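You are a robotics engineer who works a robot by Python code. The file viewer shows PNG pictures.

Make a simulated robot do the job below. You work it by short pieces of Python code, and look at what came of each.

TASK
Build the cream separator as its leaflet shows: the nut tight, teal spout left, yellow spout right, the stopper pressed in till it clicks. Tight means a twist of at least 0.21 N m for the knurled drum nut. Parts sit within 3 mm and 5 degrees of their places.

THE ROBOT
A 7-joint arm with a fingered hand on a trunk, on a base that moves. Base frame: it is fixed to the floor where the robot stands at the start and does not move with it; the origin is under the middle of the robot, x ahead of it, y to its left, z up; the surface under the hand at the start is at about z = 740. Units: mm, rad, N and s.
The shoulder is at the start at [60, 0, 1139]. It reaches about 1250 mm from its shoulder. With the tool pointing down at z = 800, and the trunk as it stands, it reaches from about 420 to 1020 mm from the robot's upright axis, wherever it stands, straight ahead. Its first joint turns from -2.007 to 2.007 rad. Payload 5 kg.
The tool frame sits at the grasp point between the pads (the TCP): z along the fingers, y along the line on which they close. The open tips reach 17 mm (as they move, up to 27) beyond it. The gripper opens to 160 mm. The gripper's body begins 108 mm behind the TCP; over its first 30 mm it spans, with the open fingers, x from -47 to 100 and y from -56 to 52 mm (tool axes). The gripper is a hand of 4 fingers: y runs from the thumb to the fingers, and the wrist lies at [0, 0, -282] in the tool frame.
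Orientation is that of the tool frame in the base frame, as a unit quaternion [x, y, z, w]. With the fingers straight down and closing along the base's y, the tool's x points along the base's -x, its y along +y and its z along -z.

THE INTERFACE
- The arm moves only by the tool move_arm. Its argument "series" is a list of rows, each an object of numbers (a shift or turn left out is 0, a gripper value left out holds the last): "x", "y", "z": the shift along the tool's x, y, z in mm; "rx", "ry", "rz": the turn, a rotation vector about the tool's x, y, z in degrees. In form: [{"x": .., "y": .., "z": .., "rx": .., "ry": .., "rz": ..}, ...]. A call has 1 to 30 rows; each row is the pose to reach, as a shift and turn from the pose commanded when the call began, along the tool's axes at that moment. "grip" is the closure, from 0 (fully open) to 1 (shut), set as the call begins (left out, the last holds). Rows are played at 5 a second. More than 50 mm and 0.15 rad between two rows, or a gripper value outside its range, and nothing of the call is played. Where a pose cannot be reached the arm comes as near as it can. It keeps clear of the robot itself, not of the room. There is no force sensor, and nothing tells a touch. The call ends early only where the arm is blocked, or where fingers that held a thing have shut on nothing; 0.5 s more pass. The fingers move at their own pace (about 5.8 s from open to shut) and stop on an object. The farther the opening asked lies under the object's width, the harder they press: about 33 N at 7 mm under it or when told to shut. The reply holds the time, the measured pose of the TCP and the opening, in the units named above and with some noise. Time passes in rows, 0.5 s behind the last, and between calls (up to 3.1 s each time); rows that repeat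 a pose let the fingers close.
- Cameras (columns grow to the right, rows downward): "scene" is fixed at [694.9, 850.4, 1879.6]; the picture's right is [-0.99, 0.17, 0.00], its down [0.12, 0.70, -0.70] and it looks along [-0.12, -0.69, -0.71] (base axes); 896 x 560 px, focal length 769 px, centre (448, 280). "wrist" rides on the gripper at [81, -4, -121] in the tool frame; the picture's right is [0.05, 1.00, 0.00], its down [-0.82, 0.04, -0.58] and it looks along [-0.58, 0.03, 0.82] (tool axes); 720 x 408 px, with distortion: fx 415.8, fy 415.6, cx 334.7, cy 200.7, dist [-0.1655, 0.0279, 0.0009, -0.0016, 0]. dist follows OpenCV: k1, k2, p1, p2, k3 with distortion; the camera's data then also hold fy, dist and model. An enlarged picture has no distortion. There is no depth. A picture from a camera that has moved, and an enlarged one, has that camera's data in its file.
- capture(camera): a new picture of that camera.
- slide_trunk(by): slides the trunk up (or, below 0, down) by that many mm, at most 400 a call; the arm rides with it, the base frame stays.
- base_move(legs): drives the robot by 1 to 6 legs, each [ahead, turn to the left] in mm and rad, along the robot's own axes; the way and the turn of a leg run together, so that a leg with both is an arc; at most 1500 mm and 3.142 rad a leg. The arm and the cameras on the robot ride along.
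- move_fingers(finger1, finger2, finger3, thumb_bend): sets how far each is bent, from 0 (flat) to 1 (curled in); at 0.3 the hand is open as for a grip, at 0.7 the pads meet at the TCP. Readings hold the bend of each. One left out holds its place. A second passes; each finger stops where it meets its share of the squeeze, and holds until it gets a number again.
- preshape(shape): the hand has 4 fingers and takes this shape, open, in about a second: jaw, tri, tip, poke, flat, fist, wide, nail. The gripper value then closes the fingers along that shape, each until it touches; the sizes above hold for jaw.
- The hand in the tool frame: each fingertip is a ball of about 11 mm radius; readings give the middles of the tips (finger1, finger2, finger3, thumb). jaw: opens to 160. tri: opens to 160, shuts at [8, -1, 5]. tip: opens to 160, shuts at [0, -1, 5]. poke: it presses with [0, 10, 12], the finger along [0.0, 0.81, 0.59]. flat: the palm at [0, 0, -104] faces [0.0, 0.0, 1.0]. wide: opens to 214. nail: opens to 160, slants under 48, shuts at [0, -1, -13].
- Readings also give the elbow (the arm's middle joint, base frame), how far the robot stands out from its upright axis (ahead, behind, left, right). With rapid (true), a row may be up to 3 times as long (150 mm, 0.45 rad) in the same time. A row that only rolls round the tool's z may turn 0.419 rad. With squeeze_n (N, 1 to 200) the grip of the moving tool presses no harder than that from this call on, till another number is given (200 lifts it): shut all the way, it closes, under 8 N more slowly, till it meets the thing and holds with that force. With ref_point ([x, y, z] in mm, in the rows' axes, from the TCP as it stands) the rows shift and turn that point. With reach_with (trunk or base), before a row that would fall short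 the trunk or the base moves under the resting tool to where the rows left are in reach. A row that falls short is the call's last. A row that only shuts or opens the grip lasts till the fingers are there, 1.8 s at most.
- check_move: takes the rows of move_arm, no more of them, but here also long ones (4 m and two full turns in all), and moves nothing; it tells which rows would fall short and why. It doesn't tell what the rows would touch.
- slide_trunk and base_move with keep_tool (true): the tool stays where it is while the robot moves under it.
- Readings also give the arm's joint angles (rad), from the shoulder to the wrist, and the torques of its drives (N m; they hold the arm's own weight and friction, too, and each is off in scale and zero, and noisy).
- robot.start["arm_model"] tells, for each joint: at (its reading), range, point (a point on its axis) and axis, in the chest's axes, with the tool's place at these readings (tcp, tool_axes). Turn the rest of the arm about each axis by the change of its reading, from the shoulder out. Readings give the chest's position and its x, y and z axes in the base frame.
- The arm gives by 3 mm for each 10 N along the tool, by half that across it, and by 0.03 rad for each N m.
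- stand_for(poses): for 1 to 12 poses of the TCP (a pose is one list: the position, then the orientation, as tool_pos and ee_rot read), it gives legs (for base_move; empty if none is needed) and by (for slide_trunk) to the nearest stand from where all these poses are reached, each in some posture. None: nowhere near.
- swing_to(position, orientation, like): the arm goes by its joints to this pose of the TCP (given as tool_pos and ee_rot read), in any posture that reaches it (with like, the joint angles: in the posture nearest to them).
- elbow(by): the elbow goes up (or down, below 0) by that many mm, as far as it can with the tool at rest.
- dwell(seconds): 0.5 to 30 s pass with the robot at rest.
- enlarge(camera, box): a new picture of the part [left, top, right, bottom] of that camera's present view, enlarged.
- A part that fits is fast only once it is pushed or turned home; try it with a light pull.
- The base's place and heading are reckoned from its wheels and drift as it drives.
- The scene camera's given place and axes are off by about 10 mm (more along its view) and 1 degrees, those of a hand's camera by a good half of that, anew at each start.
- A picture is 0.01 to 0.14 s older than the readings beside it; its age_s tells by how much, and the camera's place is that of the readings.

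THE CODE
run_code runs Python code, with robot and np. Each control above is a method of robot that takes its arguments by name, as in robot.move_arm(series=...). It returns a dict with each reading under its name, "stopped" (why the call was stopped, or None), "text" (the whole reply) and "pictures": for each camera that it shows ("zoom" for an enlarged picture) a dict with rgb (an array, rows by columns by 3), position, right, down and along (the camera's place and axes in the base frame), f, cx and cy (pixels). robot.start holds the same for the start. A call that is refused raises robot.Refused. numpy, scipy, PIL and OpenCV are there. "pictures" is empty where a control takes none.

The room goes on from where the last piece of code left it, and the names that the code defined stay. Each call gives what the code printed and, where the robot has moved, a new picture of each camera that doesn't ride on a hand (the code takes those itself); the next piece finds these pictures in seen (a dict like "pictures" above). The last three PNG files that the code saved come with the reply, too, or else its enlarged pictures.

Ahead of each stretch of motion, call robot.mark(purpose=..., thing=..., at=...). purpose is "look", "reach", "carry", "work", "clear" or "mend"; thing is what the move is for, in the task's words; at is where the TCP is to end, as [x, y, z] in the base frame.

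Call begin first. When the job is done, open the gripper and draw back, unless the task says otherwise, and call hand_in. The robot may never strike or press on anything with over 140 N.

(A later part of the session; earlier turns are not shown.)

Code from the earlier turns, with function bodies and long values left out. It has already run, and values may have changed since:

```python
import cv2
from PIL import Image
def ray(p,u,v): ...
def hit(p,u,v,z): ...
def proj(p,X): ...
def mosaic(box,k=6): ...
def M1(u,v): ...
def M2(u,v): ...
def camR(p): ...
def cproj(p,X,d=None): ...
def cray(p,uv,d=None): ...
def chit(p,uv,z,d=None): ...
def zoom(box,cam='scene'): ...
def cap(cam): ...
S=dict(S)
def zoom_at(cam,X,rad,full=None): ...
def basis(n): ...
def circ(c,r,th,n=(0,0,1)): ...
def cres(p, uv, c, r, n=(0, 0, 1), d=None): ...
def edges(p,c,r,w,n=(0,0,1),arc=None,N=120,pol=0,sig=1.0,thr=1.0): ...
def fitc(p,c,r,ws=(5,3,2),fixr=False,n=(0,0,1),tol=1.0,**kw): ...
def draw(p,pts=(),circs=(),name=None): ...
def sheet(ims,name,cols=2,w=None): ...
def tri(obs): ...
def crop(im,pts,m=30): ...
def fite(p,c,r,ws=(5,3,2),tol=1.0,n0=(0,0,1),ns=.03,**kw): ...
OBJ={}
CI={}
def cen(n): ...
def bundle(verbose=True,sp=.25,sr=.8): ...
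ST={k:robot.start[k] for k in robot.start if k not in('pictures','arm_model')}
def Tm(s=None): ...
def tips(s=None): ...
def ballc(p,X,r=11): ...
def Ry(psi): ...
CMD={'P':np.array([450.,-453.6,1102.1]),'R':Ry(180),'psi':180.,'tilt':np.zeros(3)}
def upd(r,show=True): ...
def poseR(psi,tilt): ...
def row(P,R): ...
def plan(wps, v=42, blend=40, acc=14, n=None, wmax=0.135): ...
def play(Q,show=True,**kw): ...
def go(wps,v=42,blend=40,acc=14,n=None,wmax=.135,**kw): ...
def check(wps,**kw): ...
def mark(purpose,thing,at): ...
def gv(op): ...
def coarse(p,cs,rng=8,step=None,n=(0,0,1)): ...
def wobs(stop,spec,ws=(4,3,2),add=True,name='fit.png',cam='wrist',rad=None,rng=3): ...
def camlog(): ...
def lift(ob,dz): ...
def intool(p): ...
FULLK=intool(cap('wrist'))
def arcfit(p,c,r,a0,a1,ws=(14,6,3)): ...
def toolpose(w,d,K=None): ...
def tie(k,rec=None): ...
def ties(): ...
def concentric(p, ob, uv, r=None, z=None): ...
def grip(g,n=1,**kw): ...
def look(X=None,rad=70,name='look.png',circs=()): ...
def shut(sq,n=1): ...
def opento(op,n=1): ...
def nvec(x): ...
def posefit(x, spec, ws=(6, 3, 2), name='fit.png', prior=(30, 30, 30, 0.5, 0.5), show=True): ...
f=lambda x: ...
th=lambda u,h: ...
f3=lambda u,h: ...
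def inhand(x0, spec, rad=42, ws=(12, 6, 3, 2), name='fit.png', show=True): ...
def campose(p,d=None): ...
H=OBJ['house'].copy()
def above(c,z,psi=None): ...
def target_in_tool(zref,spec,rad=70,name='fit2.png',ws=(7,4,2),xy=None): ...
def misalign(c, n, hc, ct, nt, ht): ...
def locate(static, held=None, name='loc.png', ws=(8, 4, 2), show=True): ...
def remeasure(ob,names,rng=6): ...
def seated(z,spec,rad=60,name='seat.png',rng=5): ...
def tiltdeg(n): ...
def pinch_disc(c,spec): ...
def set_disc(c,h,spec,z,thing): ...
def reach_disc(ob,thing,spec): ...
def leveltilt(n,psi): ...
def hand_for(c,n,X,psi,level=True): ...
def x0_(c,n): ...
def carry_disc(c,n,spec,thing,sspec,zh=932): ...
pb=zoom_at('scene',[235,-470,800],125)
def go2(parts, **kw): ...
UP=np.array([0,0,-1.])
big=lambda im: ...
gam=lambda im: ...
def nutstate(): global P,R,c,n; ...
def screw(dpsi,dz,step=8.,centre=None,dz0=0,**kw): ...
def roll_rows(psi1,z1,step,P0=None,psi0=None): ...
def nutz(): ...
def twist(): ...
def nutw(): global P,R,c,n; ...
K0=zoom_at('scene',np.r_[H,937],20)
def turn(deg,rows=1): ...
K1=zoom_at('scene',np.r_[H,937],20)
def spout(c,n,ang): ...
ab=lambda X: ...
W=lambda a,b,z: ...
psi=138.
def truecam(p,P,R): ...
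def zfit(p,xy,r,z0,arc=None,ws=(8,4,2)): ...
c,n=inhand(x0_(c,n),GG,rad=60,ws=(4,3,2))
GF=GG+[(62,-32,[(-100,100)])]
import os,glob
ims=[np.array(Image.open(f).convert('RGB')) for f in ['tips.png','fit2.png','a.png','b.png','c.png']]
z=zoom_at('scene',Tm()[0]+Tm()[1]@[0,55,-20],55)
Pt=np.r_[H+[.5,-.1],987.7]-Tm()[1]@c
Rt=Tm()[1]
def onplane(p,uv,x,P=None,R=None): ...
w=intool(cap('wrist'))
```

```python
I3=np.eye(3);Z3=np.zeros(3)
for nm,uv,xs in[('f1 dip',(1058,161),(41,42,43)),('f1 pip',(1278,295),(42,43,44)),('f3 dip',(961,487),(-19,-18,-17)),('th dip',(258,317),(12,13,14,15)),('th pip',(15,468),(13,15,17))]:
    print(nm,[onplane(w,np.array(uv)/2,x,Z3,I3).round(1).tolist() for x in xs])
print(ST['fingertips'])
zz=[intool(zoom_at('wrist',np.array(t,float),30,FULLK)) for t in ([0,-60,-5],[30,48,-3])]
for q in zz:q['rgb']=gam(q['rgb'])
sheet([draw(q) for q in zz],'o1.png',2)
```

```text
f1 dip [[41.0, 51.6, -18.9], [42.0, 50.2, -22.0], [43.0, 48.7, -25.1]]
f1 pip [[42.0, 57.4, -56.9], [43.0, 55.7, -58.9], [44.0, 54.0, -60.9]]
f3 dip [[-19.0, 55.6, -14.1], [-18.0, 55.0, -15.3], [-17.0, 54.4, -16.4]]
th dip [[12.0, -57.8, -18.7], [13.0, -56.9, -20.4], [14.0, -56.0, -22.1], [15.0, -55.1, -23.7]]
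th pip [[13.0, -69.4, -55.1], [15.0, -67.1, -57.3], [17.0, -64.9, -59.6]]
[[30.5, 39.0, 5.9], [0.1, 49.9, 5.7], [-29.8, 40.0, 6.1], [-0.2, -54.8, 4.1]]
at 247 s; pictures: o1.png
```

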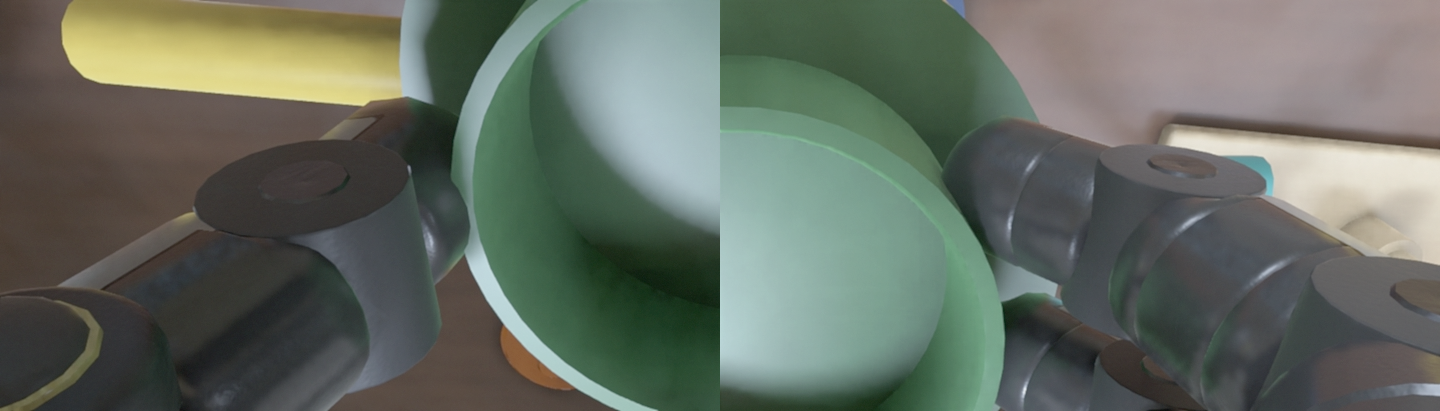

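```python
remeasure('float',[('float_k',None),('float_t',[(-120,120)])]);F=OBJ['float']
OBJ['green']=H+[.5,-.1]
for k in('green_o','green_i'):CI[k]['z']=987.7
mark('clear','green cover',np.r_[CMD['P'][:2],1030])
opento(104)
go([(np.r_[CMD['P'][:2],1030],psi)],v=25,acc=12)
mark('reach','orange float',np.r_[F,769])
upd(robot.preshape(shape='tip'))
wps=[(W(595,125,1025),psi),(W(678,98,840),psi),(np.r_[F,800]+Ry(psi)@[0,1,0],psi)]
go(wps,blend=[70,30],v=22,acc=8,grip=gv(30))
P,R=locate([[('float_k',None),('float_t',[(-120,120)])]])
print('knob in tool',R.T@(cen('float_k')-P))
seated(987.5,GF,rad=95)
```

```text
float_k shift [-0.43 -0.07] dr -0.04 [2.58 0.16] 108 0.34
float_t shift [-0.44 -0.12] dr 0.01 [-0.38 -1.72] 78 0.21
float [ 574.54 -380.96]
t 248.5 pos [ 472.3 -155.5  980.4] err [-0.15  0.76  0.68] rot err mrad [-3.73  1.43  0.99] open 105.3 stopped None
   q [0.276, 0.208, -0.091, 2.335, 0.028, 0.599, -1.227] tq [-0.14, -22.24, 0.41, -11.41, 0.11, 0.06, -0.22] 
   tips [[30.9, 62.9, 6.9], [-0.4, 62.8, 7.0], [-30.4, 62.0, 5.5], [-0.7, -66.0, 4.2]] bend [0.44, 0.44, 0.44, 0.44]
t 249.7 pos [ 472.9 -155.9 1029.9] err [ 0.45  0.36 -0.1 ] rot err mrad [-4.45 -0.43  0.99] open 105.6 stopped None
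   q [0.272, 0.12, -0.094, 2.299, 0.014, 0.719, -1.215] tq [-0.71, -20.37, 0.28, -11.88, 0.16, 0.0, -0.14] 
   tips [[30.9, 62.9, 6.9], [-0.4, 62.8, 7.0], [-30.4, 62.0, 5.5], [-0.1, -64.6, 4.1]] bend [0.44, 0.44, 0.44, 0.44]
t 250.6 pos [ 472.6 -155.7 1029.7] err [ 0.15  0.56 -0.3 ] rot err mrad [-3.73  1.43  0.99] open 159.1 stopped None
   q [0.272, 0.122, -0.094, 2.299, 0.014, 0.721, -1.215] tq [-0.69, -19.68, 0.39, -13.08, 0.15, -0.11, -0.06] 
   tips [[29.9, 119.6, -11.1], [-0.5, 90.3, 5.7], [-29.5, 118.9, -9.7], [0.2, -92.0, 5.3]] bend [0.06, 0.3, 0.07, 0.3]
t 255.1 pos [ 574.7 -380.3  799.1] err [-0.51 -0.08 -0.9 ] rot err mrad [-3.73  1.43  0.99] open 30.1 stopped None
   q [0.56, 0.777, -0.098, 1.864, 0.136, 0.504, -1.587] tq [-0.32, -39.9, 0.11, -9.37, 0.1, -0.04, 0.02] 
   tips [[30.0, 124.6, -14.8], [-0.1, 25.0, 6.0], [-29.3, 122.5, -13.2], [0.0, -27.6, 4.2]] bend [0.01, 0.63, 0.02, 0.62]
inliers [(120, 120), (80, 80)]
true-cmd [-0.3  -0.93  0.18] [-3.59  1.28  0.99] true-read [ 0.2  -0.85  1.08] true-camread [-1.45 -0.09  1.17]
knob in tool [ 0.45  0.02 35.11]
inliers [(120, 120), (119, 120), (62, 64)]
if on the axis: z 987.65 side offset [ 0.55 -0.12] tilt deg [-0.06 -0.01]
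at 255 s; pictures: scene, y.png, loc.png, seat.png
```

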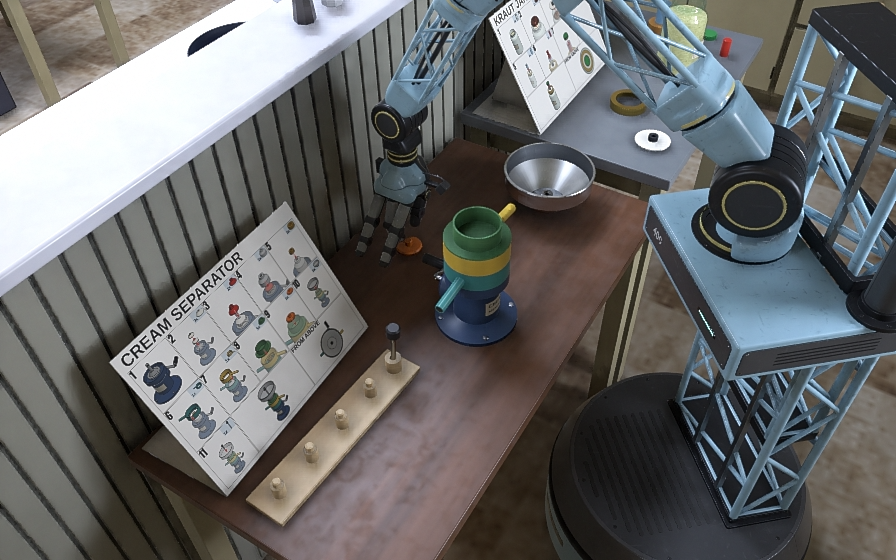

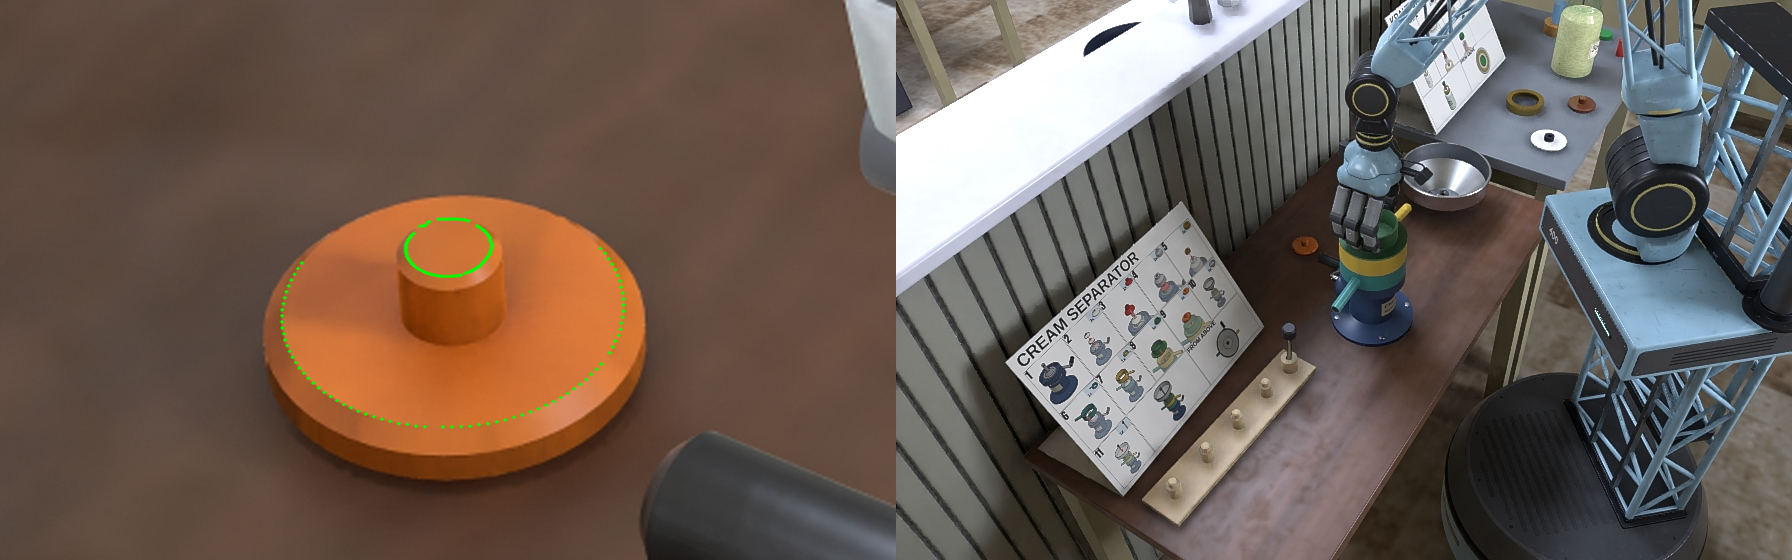

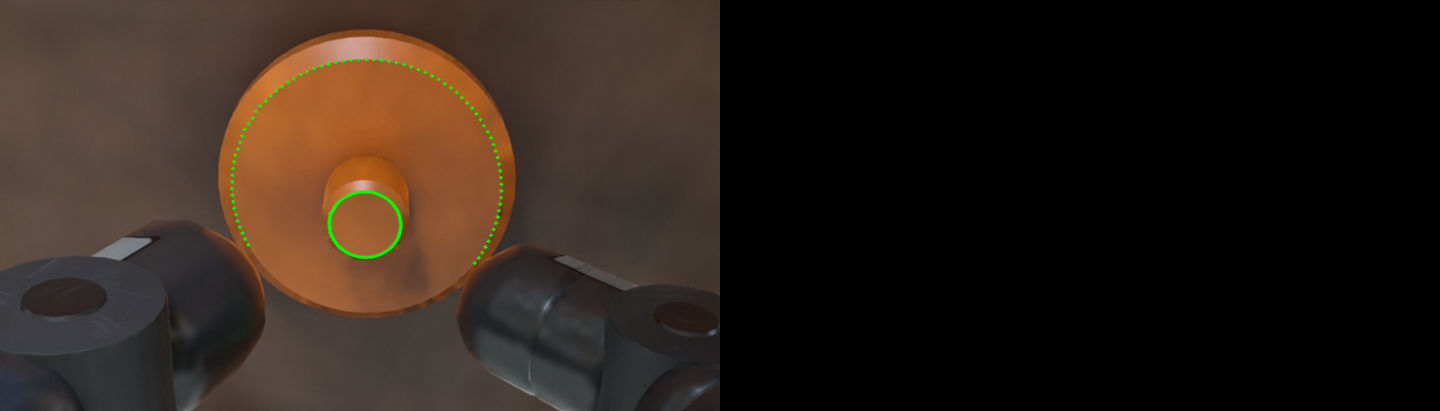

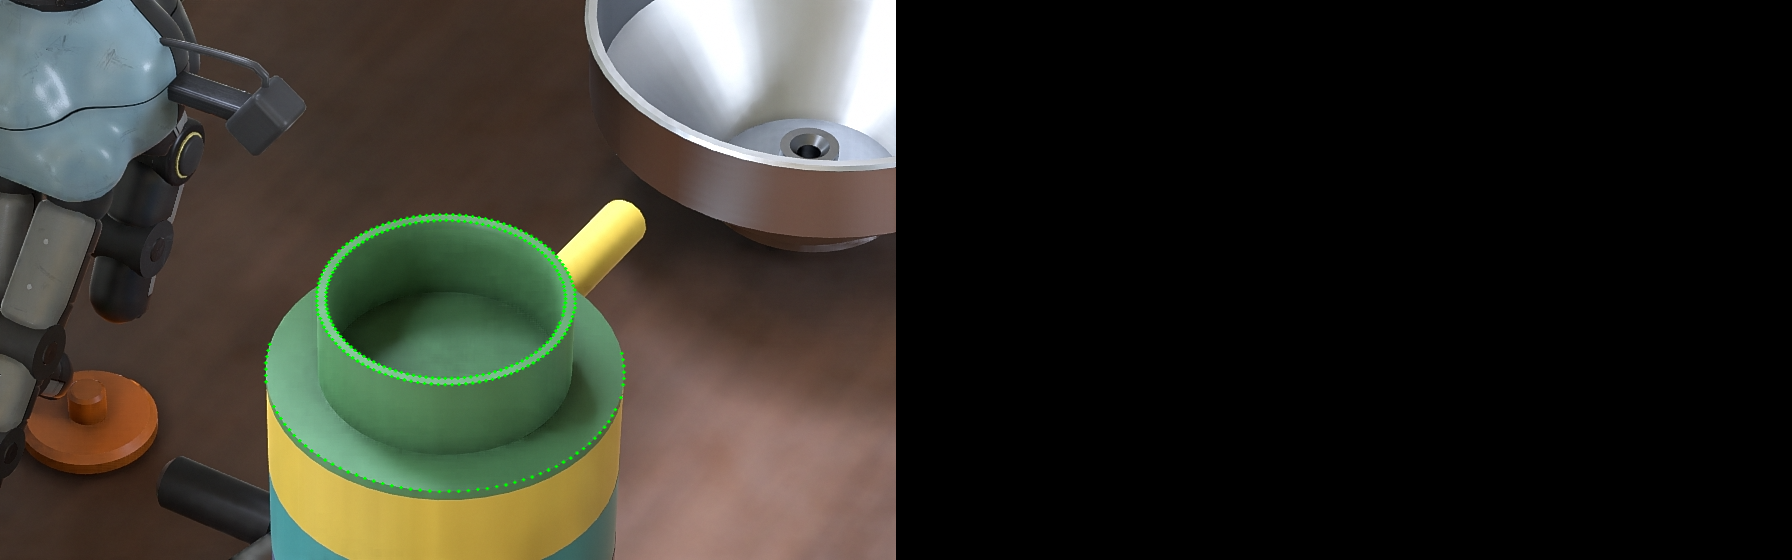

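```python
q=intool(zoom_at('wrist',np.array([0,0,0.]),55,FULLK));q['rgb']=gam(q['rgb'])
o_,_=campose(q)
def ball(C,r):
    C=np.array(C,float);v=(o_-C)/np.linalg.norm(o_-C);return (C,r,v)
im=draw(q,circs=[ball([0,25,6],11),ball([0,-27.5,4],13)])
Image.fromarray(im).resize((1440,822),Image.BICUBIC).save('o1.png')
ps=zoom_at('scene',np.r_[H,975],60)
print('floor',zfit(ps,OBJ['green'],40.8,956,[(140,230)]))
ps['rgb']=gam(ps['rgb']);z=zoom_at('scene',P,55);z['rgb']=gam(z['rgb'])
os_,_=campose(S)
def ballw(C,r):
    C=P+R@np.array(C,float);v=(os_-C)/np.linalg.norm(os_-C);return (C,r,v)
sheet([draw(ps,circs=[(np.r_[OBJ['green'],955.7],40.8)]),draw(z,circs=[ballw([0,25,6],11),ballw([0,-27.5,4],13)])],'o2.png',2)
```

```text
floor (np.float64(954.78), 26, 27)
at 255 s; pictures: o1.png, o2.png
```

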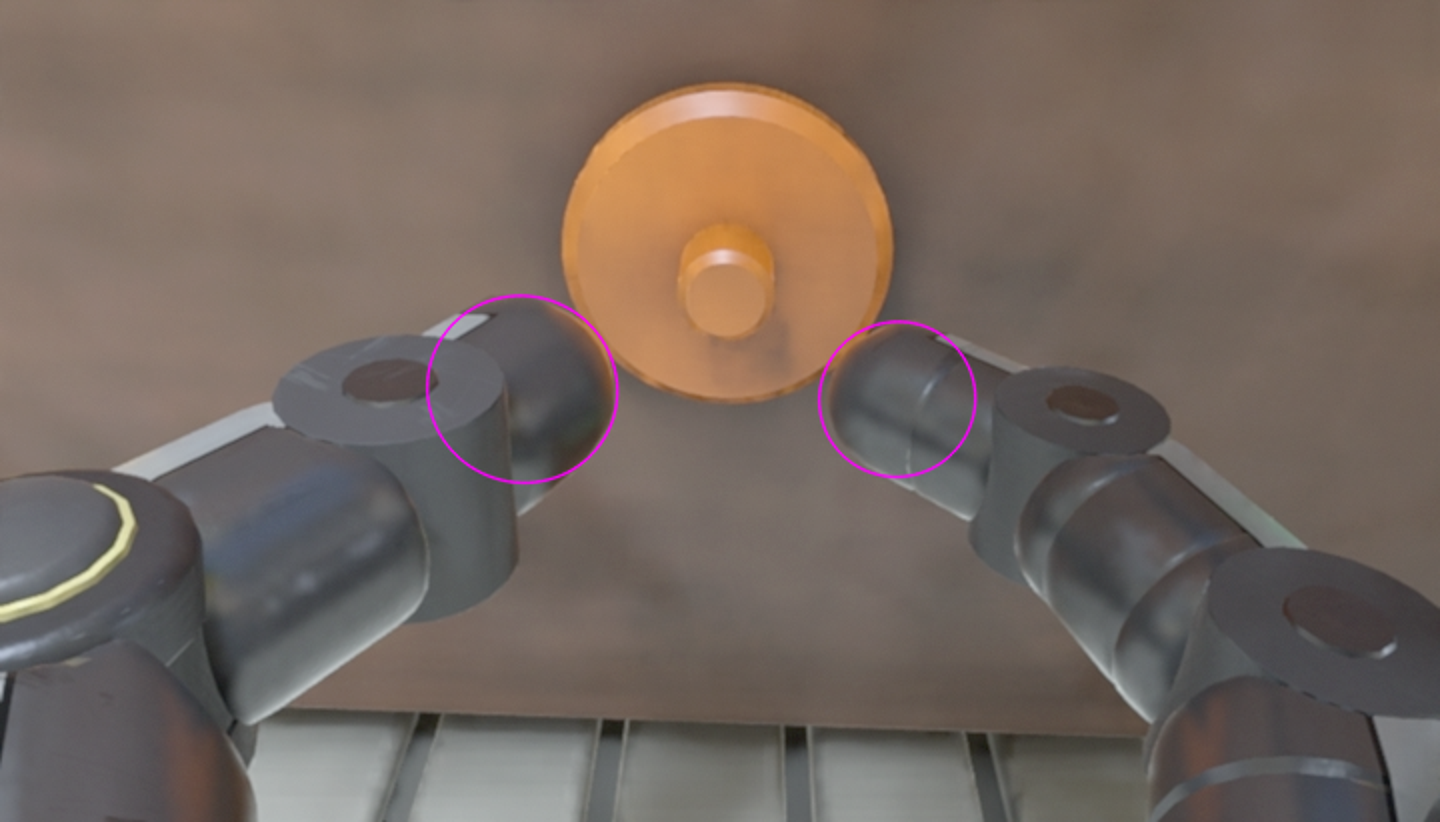

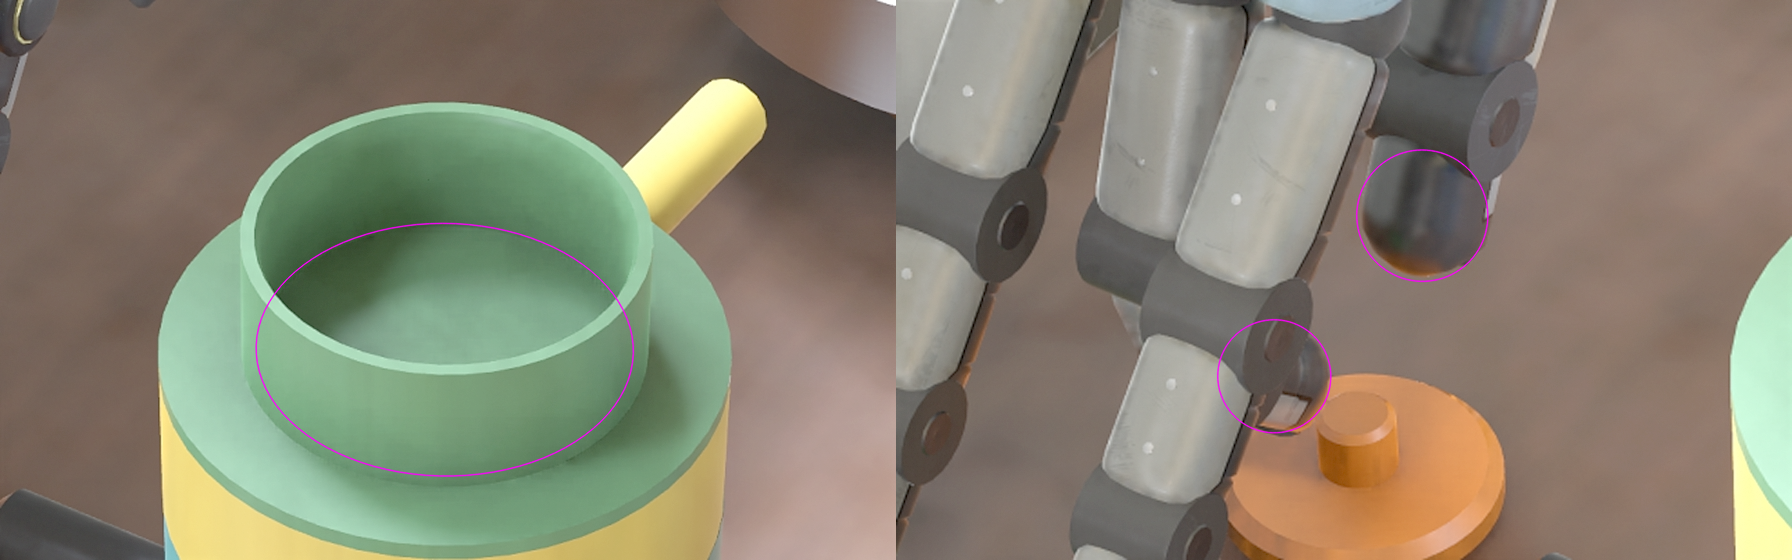

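```python
k_=R.T@(cen('float_k')-P)
T=CMD['P']+R@(k_-[0,-.2,0]);T[2]=768.4
go([(T+[0,0,5],psi),(T,psi)],v=9,acc=3,blend=2)
FL=[(6.5,0,None),(26,-13,[(-55,55),(150,210)])]
c0,n0=inhand([0,0,-3.5,0,0],FL,rad=40,ws=(8,4,3,2),name='o1.png')
shut(5)
c,n=inhand(x0_(c0,n0),FL,rad=40,ws=(8,4,3,2),name='o2.png')
```

```text
t 257.0 pos [ 573.7 -379.9  769.4] err [-1.27 -0.02  1.  ] rot err mrad [-3.73  1.43  0.99] open 30.2 stopped None
   q [0.571, 0.827, -0.084, 1.857, 0.138, 0.461, -1.588] tq [-0.48, -38.83, 0.24, -9.54, 0.13, -0.09, -0.16] 
   tips [[30.0, 124.6, -14.8], [-0.1, 25.0, 6.0], [-29.3, 122.5, -13.2], [0.0, -27.6, 4.2]] bend [0.01, 0.63, 0.02, 0.62]
inliers [(120, 120), (54, 56)]
in tool: centre [ 0.76 -0.1   4.1 ] axis [ 0.02 -0.   -1.  ] tilt deg 1.3
t 258.7 pos [ 573.6 -380.1  769.1] err [-1.37 -0.22  0.7 ] rot err mrad [-5.6   2.15  0.99] open 16.8 stopped None
   q [0.567, 0.829, -0.087, 1.855, 0.136, 0.461, -1.587] tq [-1.15, -38.9, -0.49, -8.41, 0.31, -0.1, -0.07] 
   tips [[30.5, 115.4, -6.8], [-0.1, 11.6, 4.8], [-29.9, 115.5, -7.0], [-0.1, -23.9, 3.5]] bend [0.1, 0.7, 0.09, 0.64]
inliers [(57, 71), (26, 35)]
in tool: centre [ 4.03 -0.43 -3.73] axis [-0.03  0.1  -0.99] tilt deg 6.2
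at 259 s; pictures: scene, o1.png, o2.png
```

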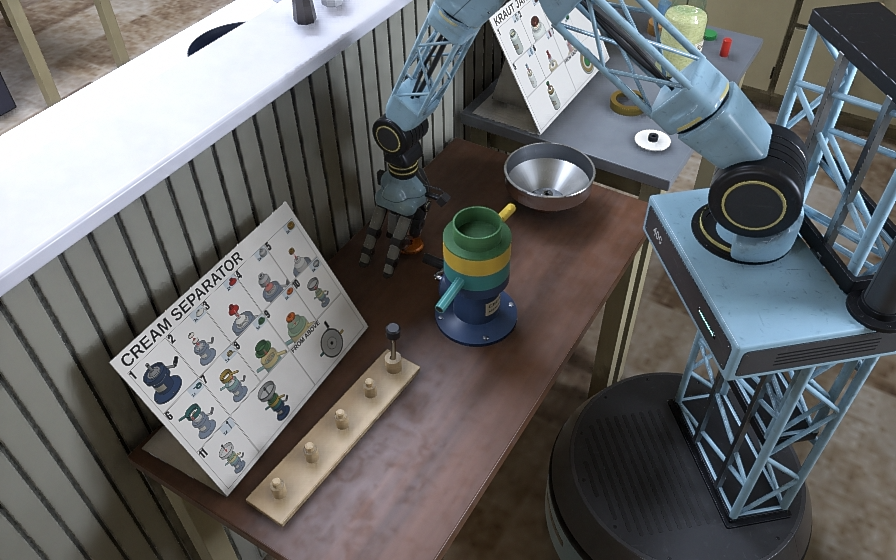

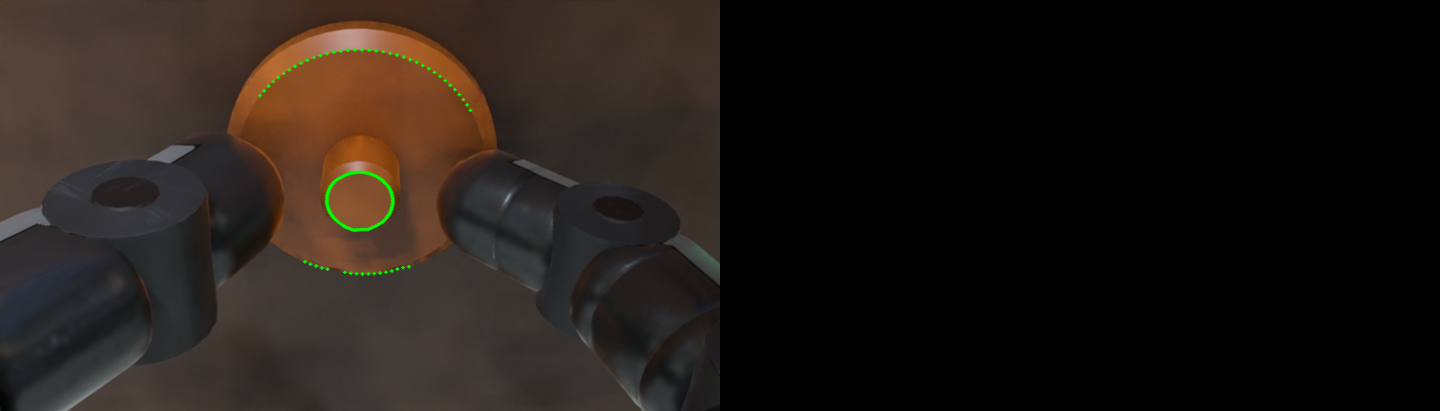

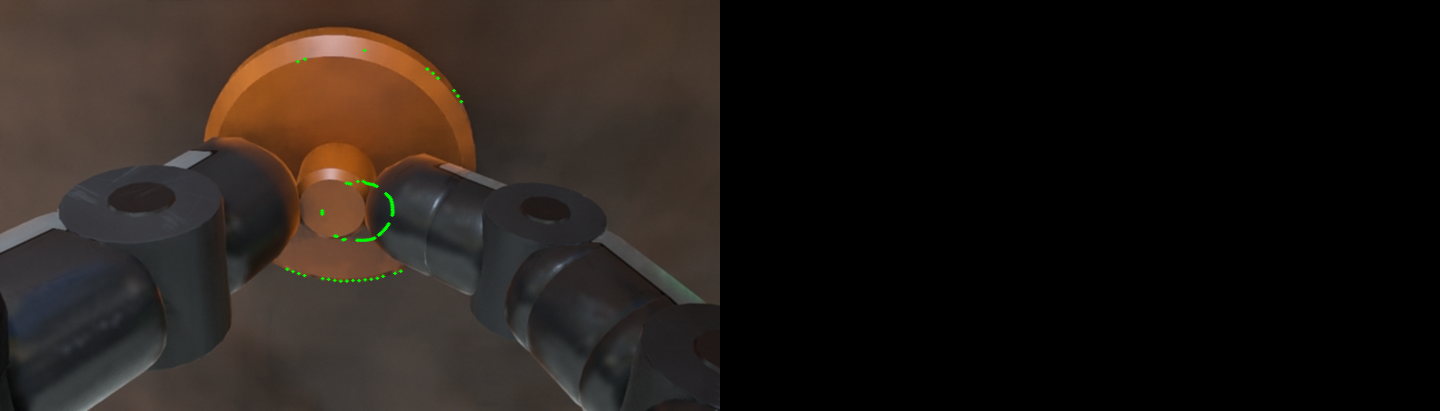

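```python
FL=[(6.5,0,[(-70,70),(110,250)]),(26,-13,[(-55,55)]),(29,-16,[(-60,60)])]
c1,n1=inhand([0,5.2,-4,0,0],FL,rad=40,ws=(8,4,3,2),name='o1.png')
mark('carry','orange float',np.r_[H,985])
go([(CMD['P']+[0,0,9],psi)],v=4,acc=3)
c,n=inhand(x0_(c1,n1),FL,rad=40,ws=(8,4,3,2),name='o2.png')
look(rad=55);
```

```text
inliers [(94, 94), (37, 37), (32, 39)]
in tool: centre [ 0.32 -5.54  3.46] axis [-0.   -0.04 -1.  ] tilt deg 2.2
t 260.0 pos [ 574.9 -381.   779.3] err [-0.07 -1.12  1.9 ] rot err mrad [-2.58 -1.15  0.99] open 15.0 stopped None
   q [0.559, 0.815, -0.098, 1.859, 0.154, 0.471, -1.602] tq [-1.64, -41.27, -0.23, -8.93, 0.25, 0.08, -0.18] 
   tips [[29.0, 100.3, 1.8], [-0.1, 11.6, 4.8], [-29.8, 107.0, -1.0], [-0.1, -23.9, 3.5]] bend [0.23, 0.7, 0.15, 0.64]
inliers [(86, 92), (37, 37), (32, 39)]
in tool: centre [ 0.45 -5.52  3.78] axis [ 0.   -0.02 -1.  ] tilt deg 1.2
cam in read tool [  81.17   -3.58 -119.11] [ 2.54  3.86 -1.43] in cmd tool [  80.78   -4.4  -120.8 ] [ 3.7   1.27 -2.41]
at 260 s; pictures: scene, o1.png, o2.png, look.png
```

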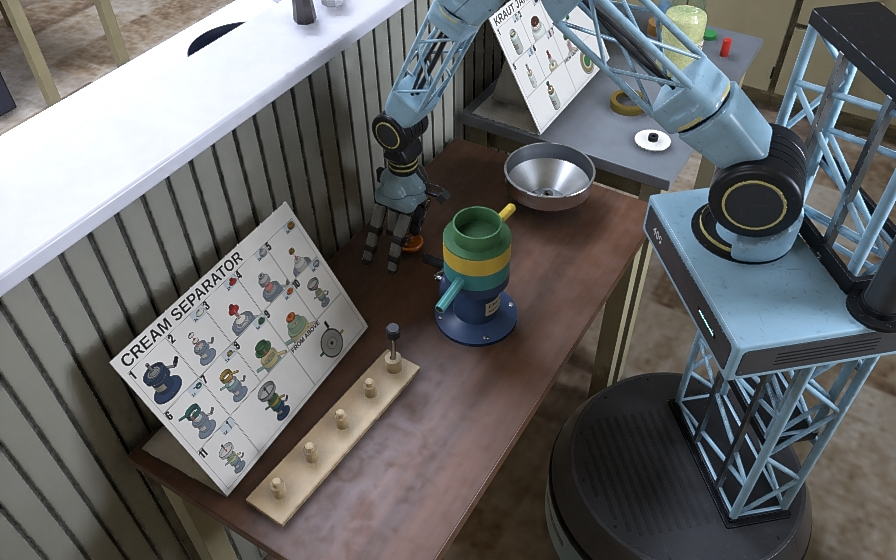

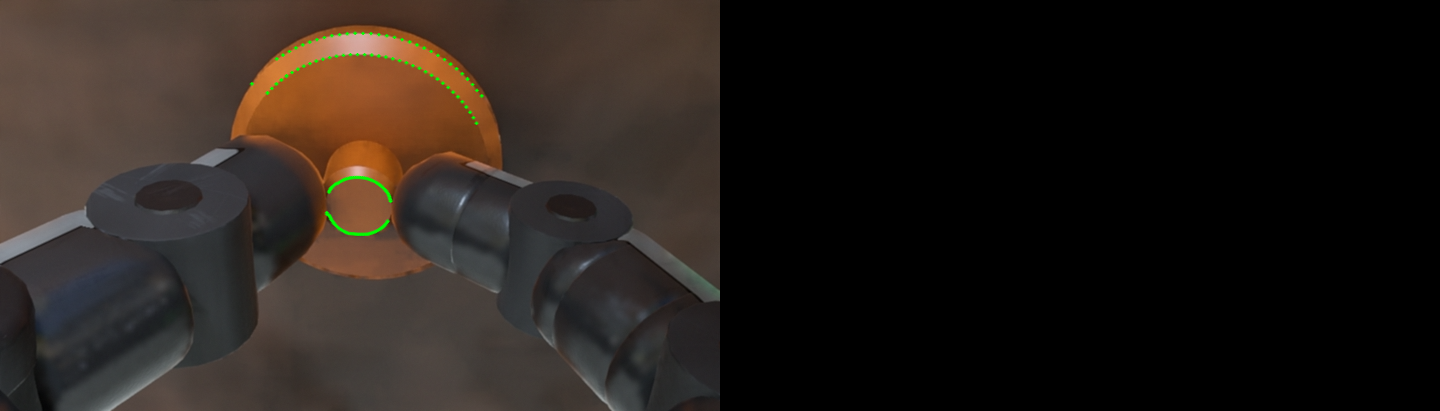

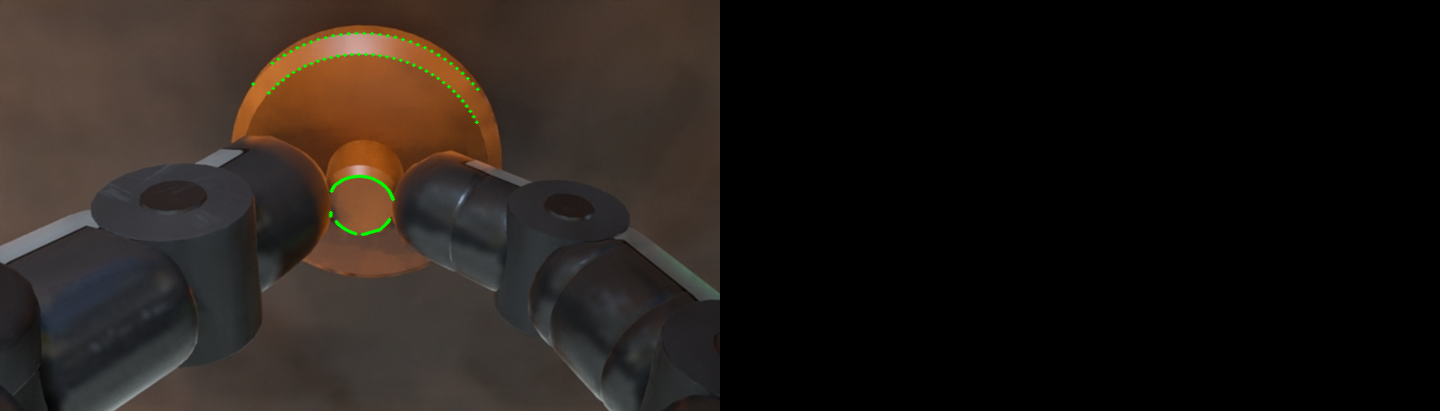

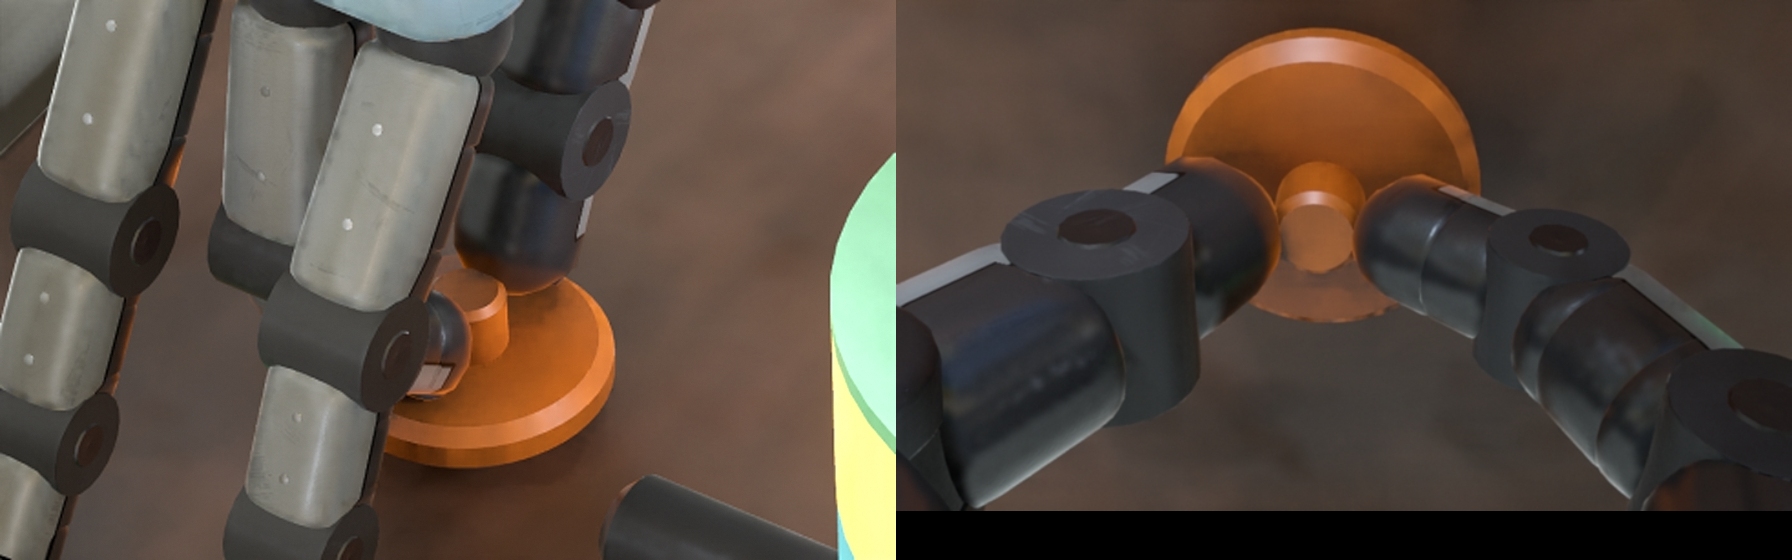

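```python
go([(CMD['P']+[0,0,30],psi)],v=12,acc=5)
c2,n2=inhand(x0_(c,n),FL,rad=40,ws=(8,4,3,2),name='o1.png')
assert np.linalg.norm(c2-c)<.5
psi=95.
wps=[(W(675,102,880),130),(W(600,135,1045),110),hand_for(c2,UP,np.r_[H,1040],psi),hand_for(c2,UP,np.r_[H,1012],psi)]
go(wps,blend=[30,60,22],v=32,acc=7)
c,n=inhand(x0_(c2,n2),FL,rad=40,ws=(8,4,3,2),name='o1.png')
P,R=locate([[('green_o',[(-60,60),(150,210)]),('green_i',[(-60,60),(150,210)])]],(c,n,FL))
print('knob',P+R@c,'base',(P+R@(c-23.5*n))[:2]-H,'axis',R@n)
a,b=look(P-[0,0,10],rad=70)
```

```text
t 261.3 pos [ 574.2 -380.9  807.9] err [-0.77 -1.02  0.5 ] rot err mrad [-3.74  1.43 -1.6 ] open 14.5 stopped None
   q [0.555, 0.764, -0.103, 1.869, 0.143, 0.513, -1.593] tq [-1.02, -39.97, -1.19, -10.31, 0.11, 0.06, -0.15] 
   tips [[29.0, 100.3, 1.8], [-0.1, 11.6, 4.8], [-29.8, 107.0, -1.0], [-0.1, -23.9, 3.5]] bend [0.23, 0.7, 0.15, 0.64]
inliers [(78, 93), (37, 37), (31, 36)]
in tool: centre [ 1.6  -5.49  1.23] axis [ 0.05 -0.02 -1.  ] tilt deg 3.1
Traceback (most recent call last):
  File "code99", line 3, in <module>
    assert np.linalg.norm(c2-c)<.5
           ^^^^^^^^^^^^^^^^^^^^^^^
AssertionError
at 261 s; pictures: scene, o1.png
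```

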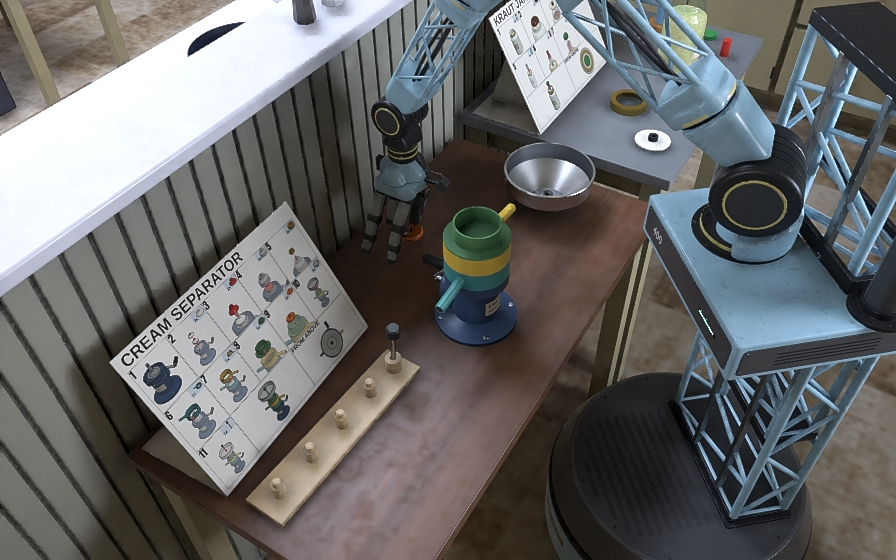

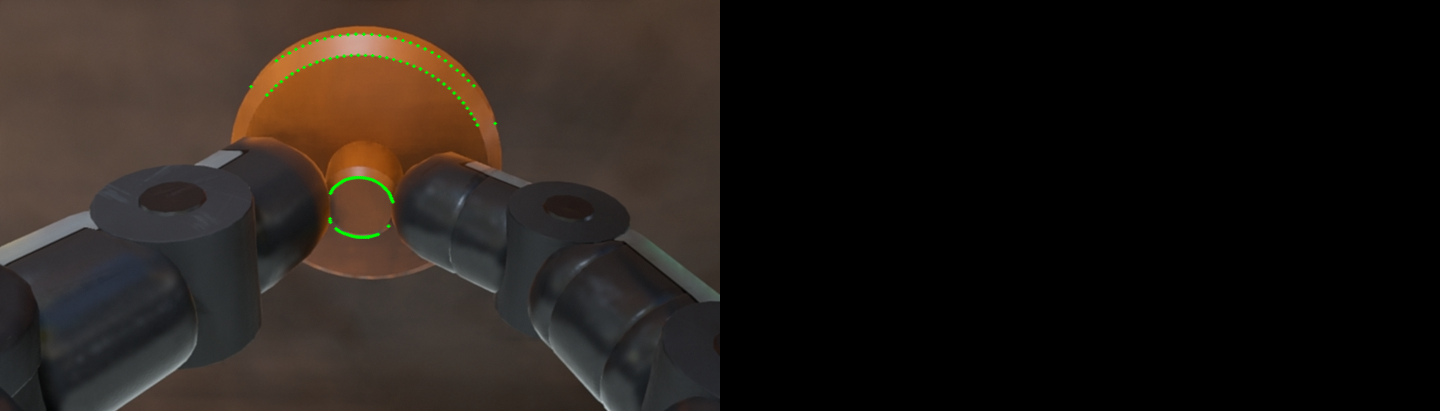

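```python
def ld(f):
    im=np.array(Image.open(f).convert('RGB'))[:,:720];m=((im[...,1].astype(int)-im[...,0])>25).astype(np.uint8)
    return cv2.inpaint(im,cv2.dilate(m,np.ones((3,3),np.uint8)),3,cv2.INPAINT_TELEA)[...,0].astype(np.float32)
i0,i1=ld('o2.png'),ld('o1.png')
def reg(i0,i1,b):
    m=np.zeros(i0.shape,np.uint8);m[b[1]:b[3],b[0]:b[2]]=1;M=np.eye(2,3,dtype=np.float32)
    cv2.findTransformECC(i0,i1,M,cv2.MOTION_TRANSLATION,(3,100,1e-6),m,3);return M[:,2]
for nm,b in[('thumb cap',(85,160,255,240)),('finger cap',(505,175,635,240)),('disc near',(240,15,495,110)),('disc far',(320,262,440,290)),('knob',(332,135,398,172))]:print(nm,reg(i0,i1,b))
```

```text
thumb cap [-0.72  1.32]
finger cap [0.   1.32]
disc near [-0.29  0.13]
disc far [2.82 3.33]
knob [-2.29  1.72]
at 261 s; pictures: none, as the robot has not moved
```

```python
def dots(f):
    im=np.array(Image.open(f).convert('RGB'))[:,:720].astype(float);return np.clip(im[...,1]-im[...,0],0,None)
for f in('o2.png','o1.png'):
    g=dots(f);out=[]
    for b in[(335,25,385,43),(335,46,385,66),(350,168,372,188),(350,226,372,245)]:
        s_=g[b[1]:b[3],b[0]:b[2]].sum(1);out.append(round(float((s_*np.arange(b[1],b[3])).sum()/s_.sum()),2))
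    print(f,out)
A0,A1=[Image.open(f).crop((220,10,520,300)).resize((900,870),Image.BICUBIC) for f in('o2.png','o1.png')]
Image.fromarray(np.hstack([np.array(A0),np.array(A1)])).save('o3.png')
```

```text
o2.png [33.41, 54.52, 176.44, 232.74]
o1.png [34.26, 55.45, 177.67, 236.36]
at 261 s; pictures: o3.png
```

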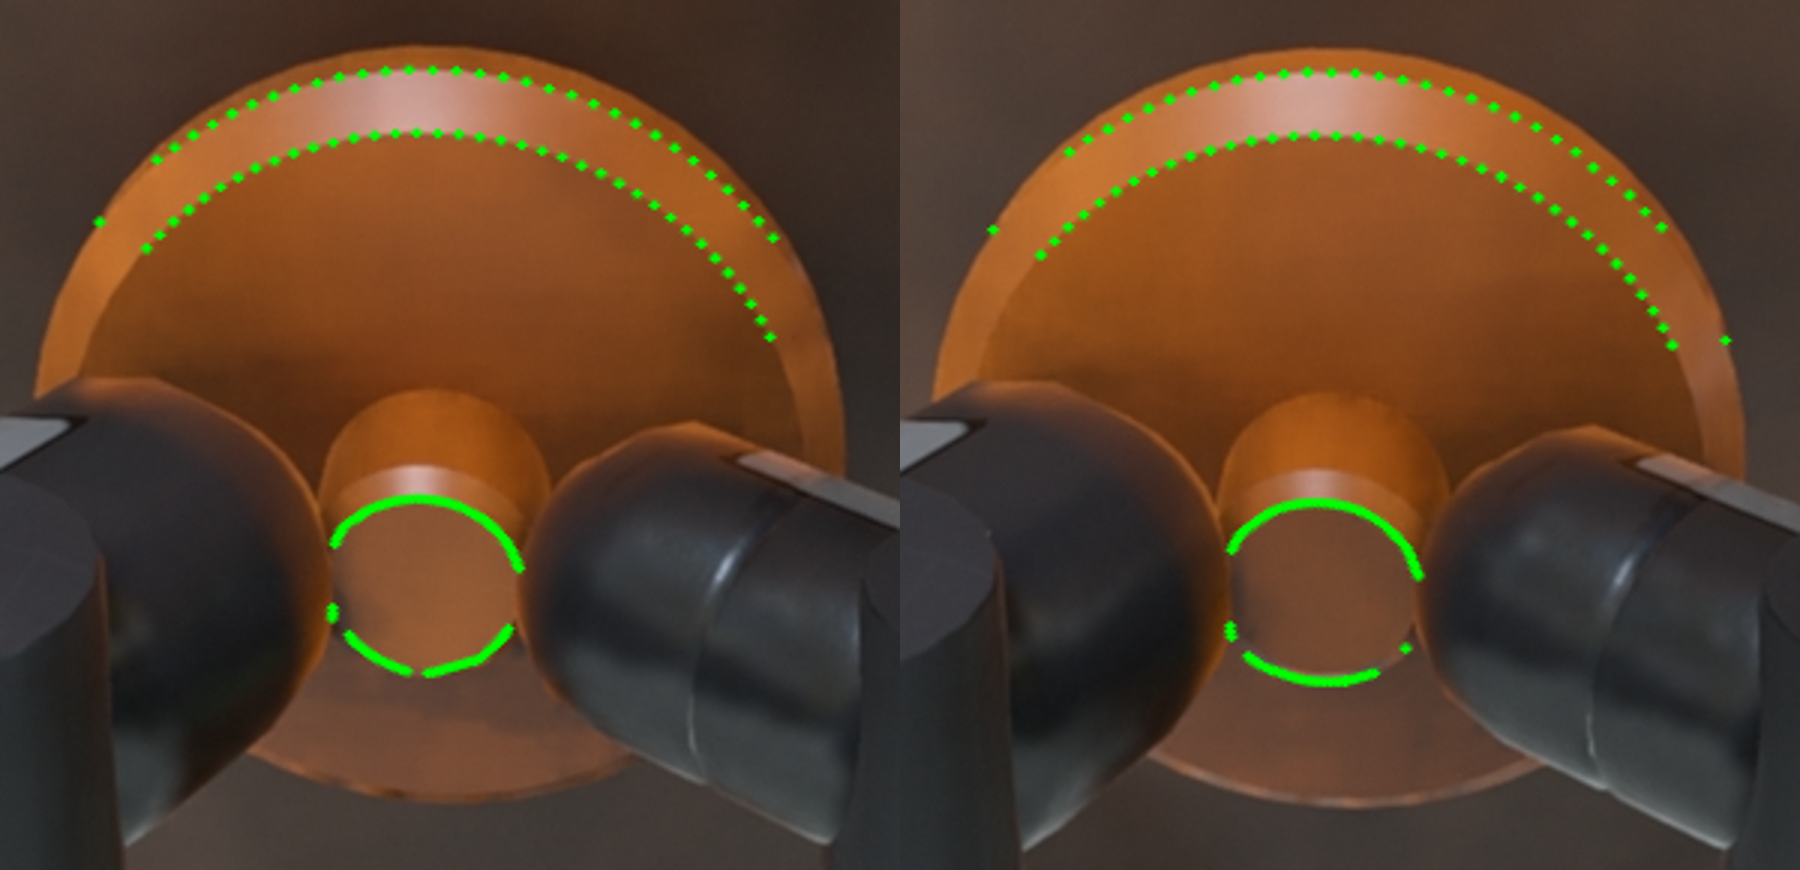

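```python
FL=[(6.5,0,[(-75,75)]),(26,-13,[(-55,55)]),(29,-16,[(-60,60),(160,200)])]
psi=95.
wps=[(W(675,102,880),130),(W(600,135,1045),110),hand_for(c,UP,np.r_[H,1042],psi),hand_for(c,UP,np.r_[H,1014],psi)]
go(wps,blend=[30,60,22],v=32,acc=7)
c2,n2=inhand(x0_(c,n),FL,rad=40,ws=(8,4,3,2),name='o1.png')
P,R=locate([[('green_o',[(-60,60),(150,210)]),('green_i',[(-60,60),(150,210)])]],(c,n,FL))
print('knob',P+R@c,'base',(P+R@(c-23.5*n))[:2]-H,'axis',R@n)
a,b=look(P-[0,0,10],rad=70)
```

```text
t 265.3 pos [ 477.2 -158.3 1017.6] err [ 1.09 -0.21 -0.18] rot err mrad [ 2.83  0.12 -0.98] open 13.9 stopped None
   q [0.089, 0.155, -0.295, 2.297, 0.075, 0.698, -0.525] tq [-0.19, -20.71, -0.14, -11.93, 0.16, -0.15, -0.1] 
   tips [[29.0, 100.3, 1.8], [0.4, 11.1, 6.0], [-29.8, 107.0, -1.0], [-0.1, -23.9, 3.5]] bend [0.23, 0.7, 0.15, 0.64]
inliers [(49, 50), (37, 37), (45, 50)]
in tool: centre [ 0.41 -5.73  4.05] axis [ 0.   -0.02 -1.  ] tilt deg 1.3
inliers [(44, 59), (33, 56), (45, 50), (37, 37), (42, 54)]
true-cmd [-0.3  -0.59 -0.43] [ 0.47 -1.28 -1.04] true-read [-1.39 -0.38 -0.25] true-camread [ 0.17 -0.45 -0.01]
knob [ 470.27 -158.71 1013.56] base [ 0.24 -0.53] axis [-0.02 -0.    1.  ]
cam in read tool [  82.23   -5.55 -121.27] [2.48 3.72 0.45] in cmd tool [  81.59   -4.41 -121.32] [2.35 6.55 1.43]
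at 265 s; pictures: scene, o1.png, loc.png, look.png
```

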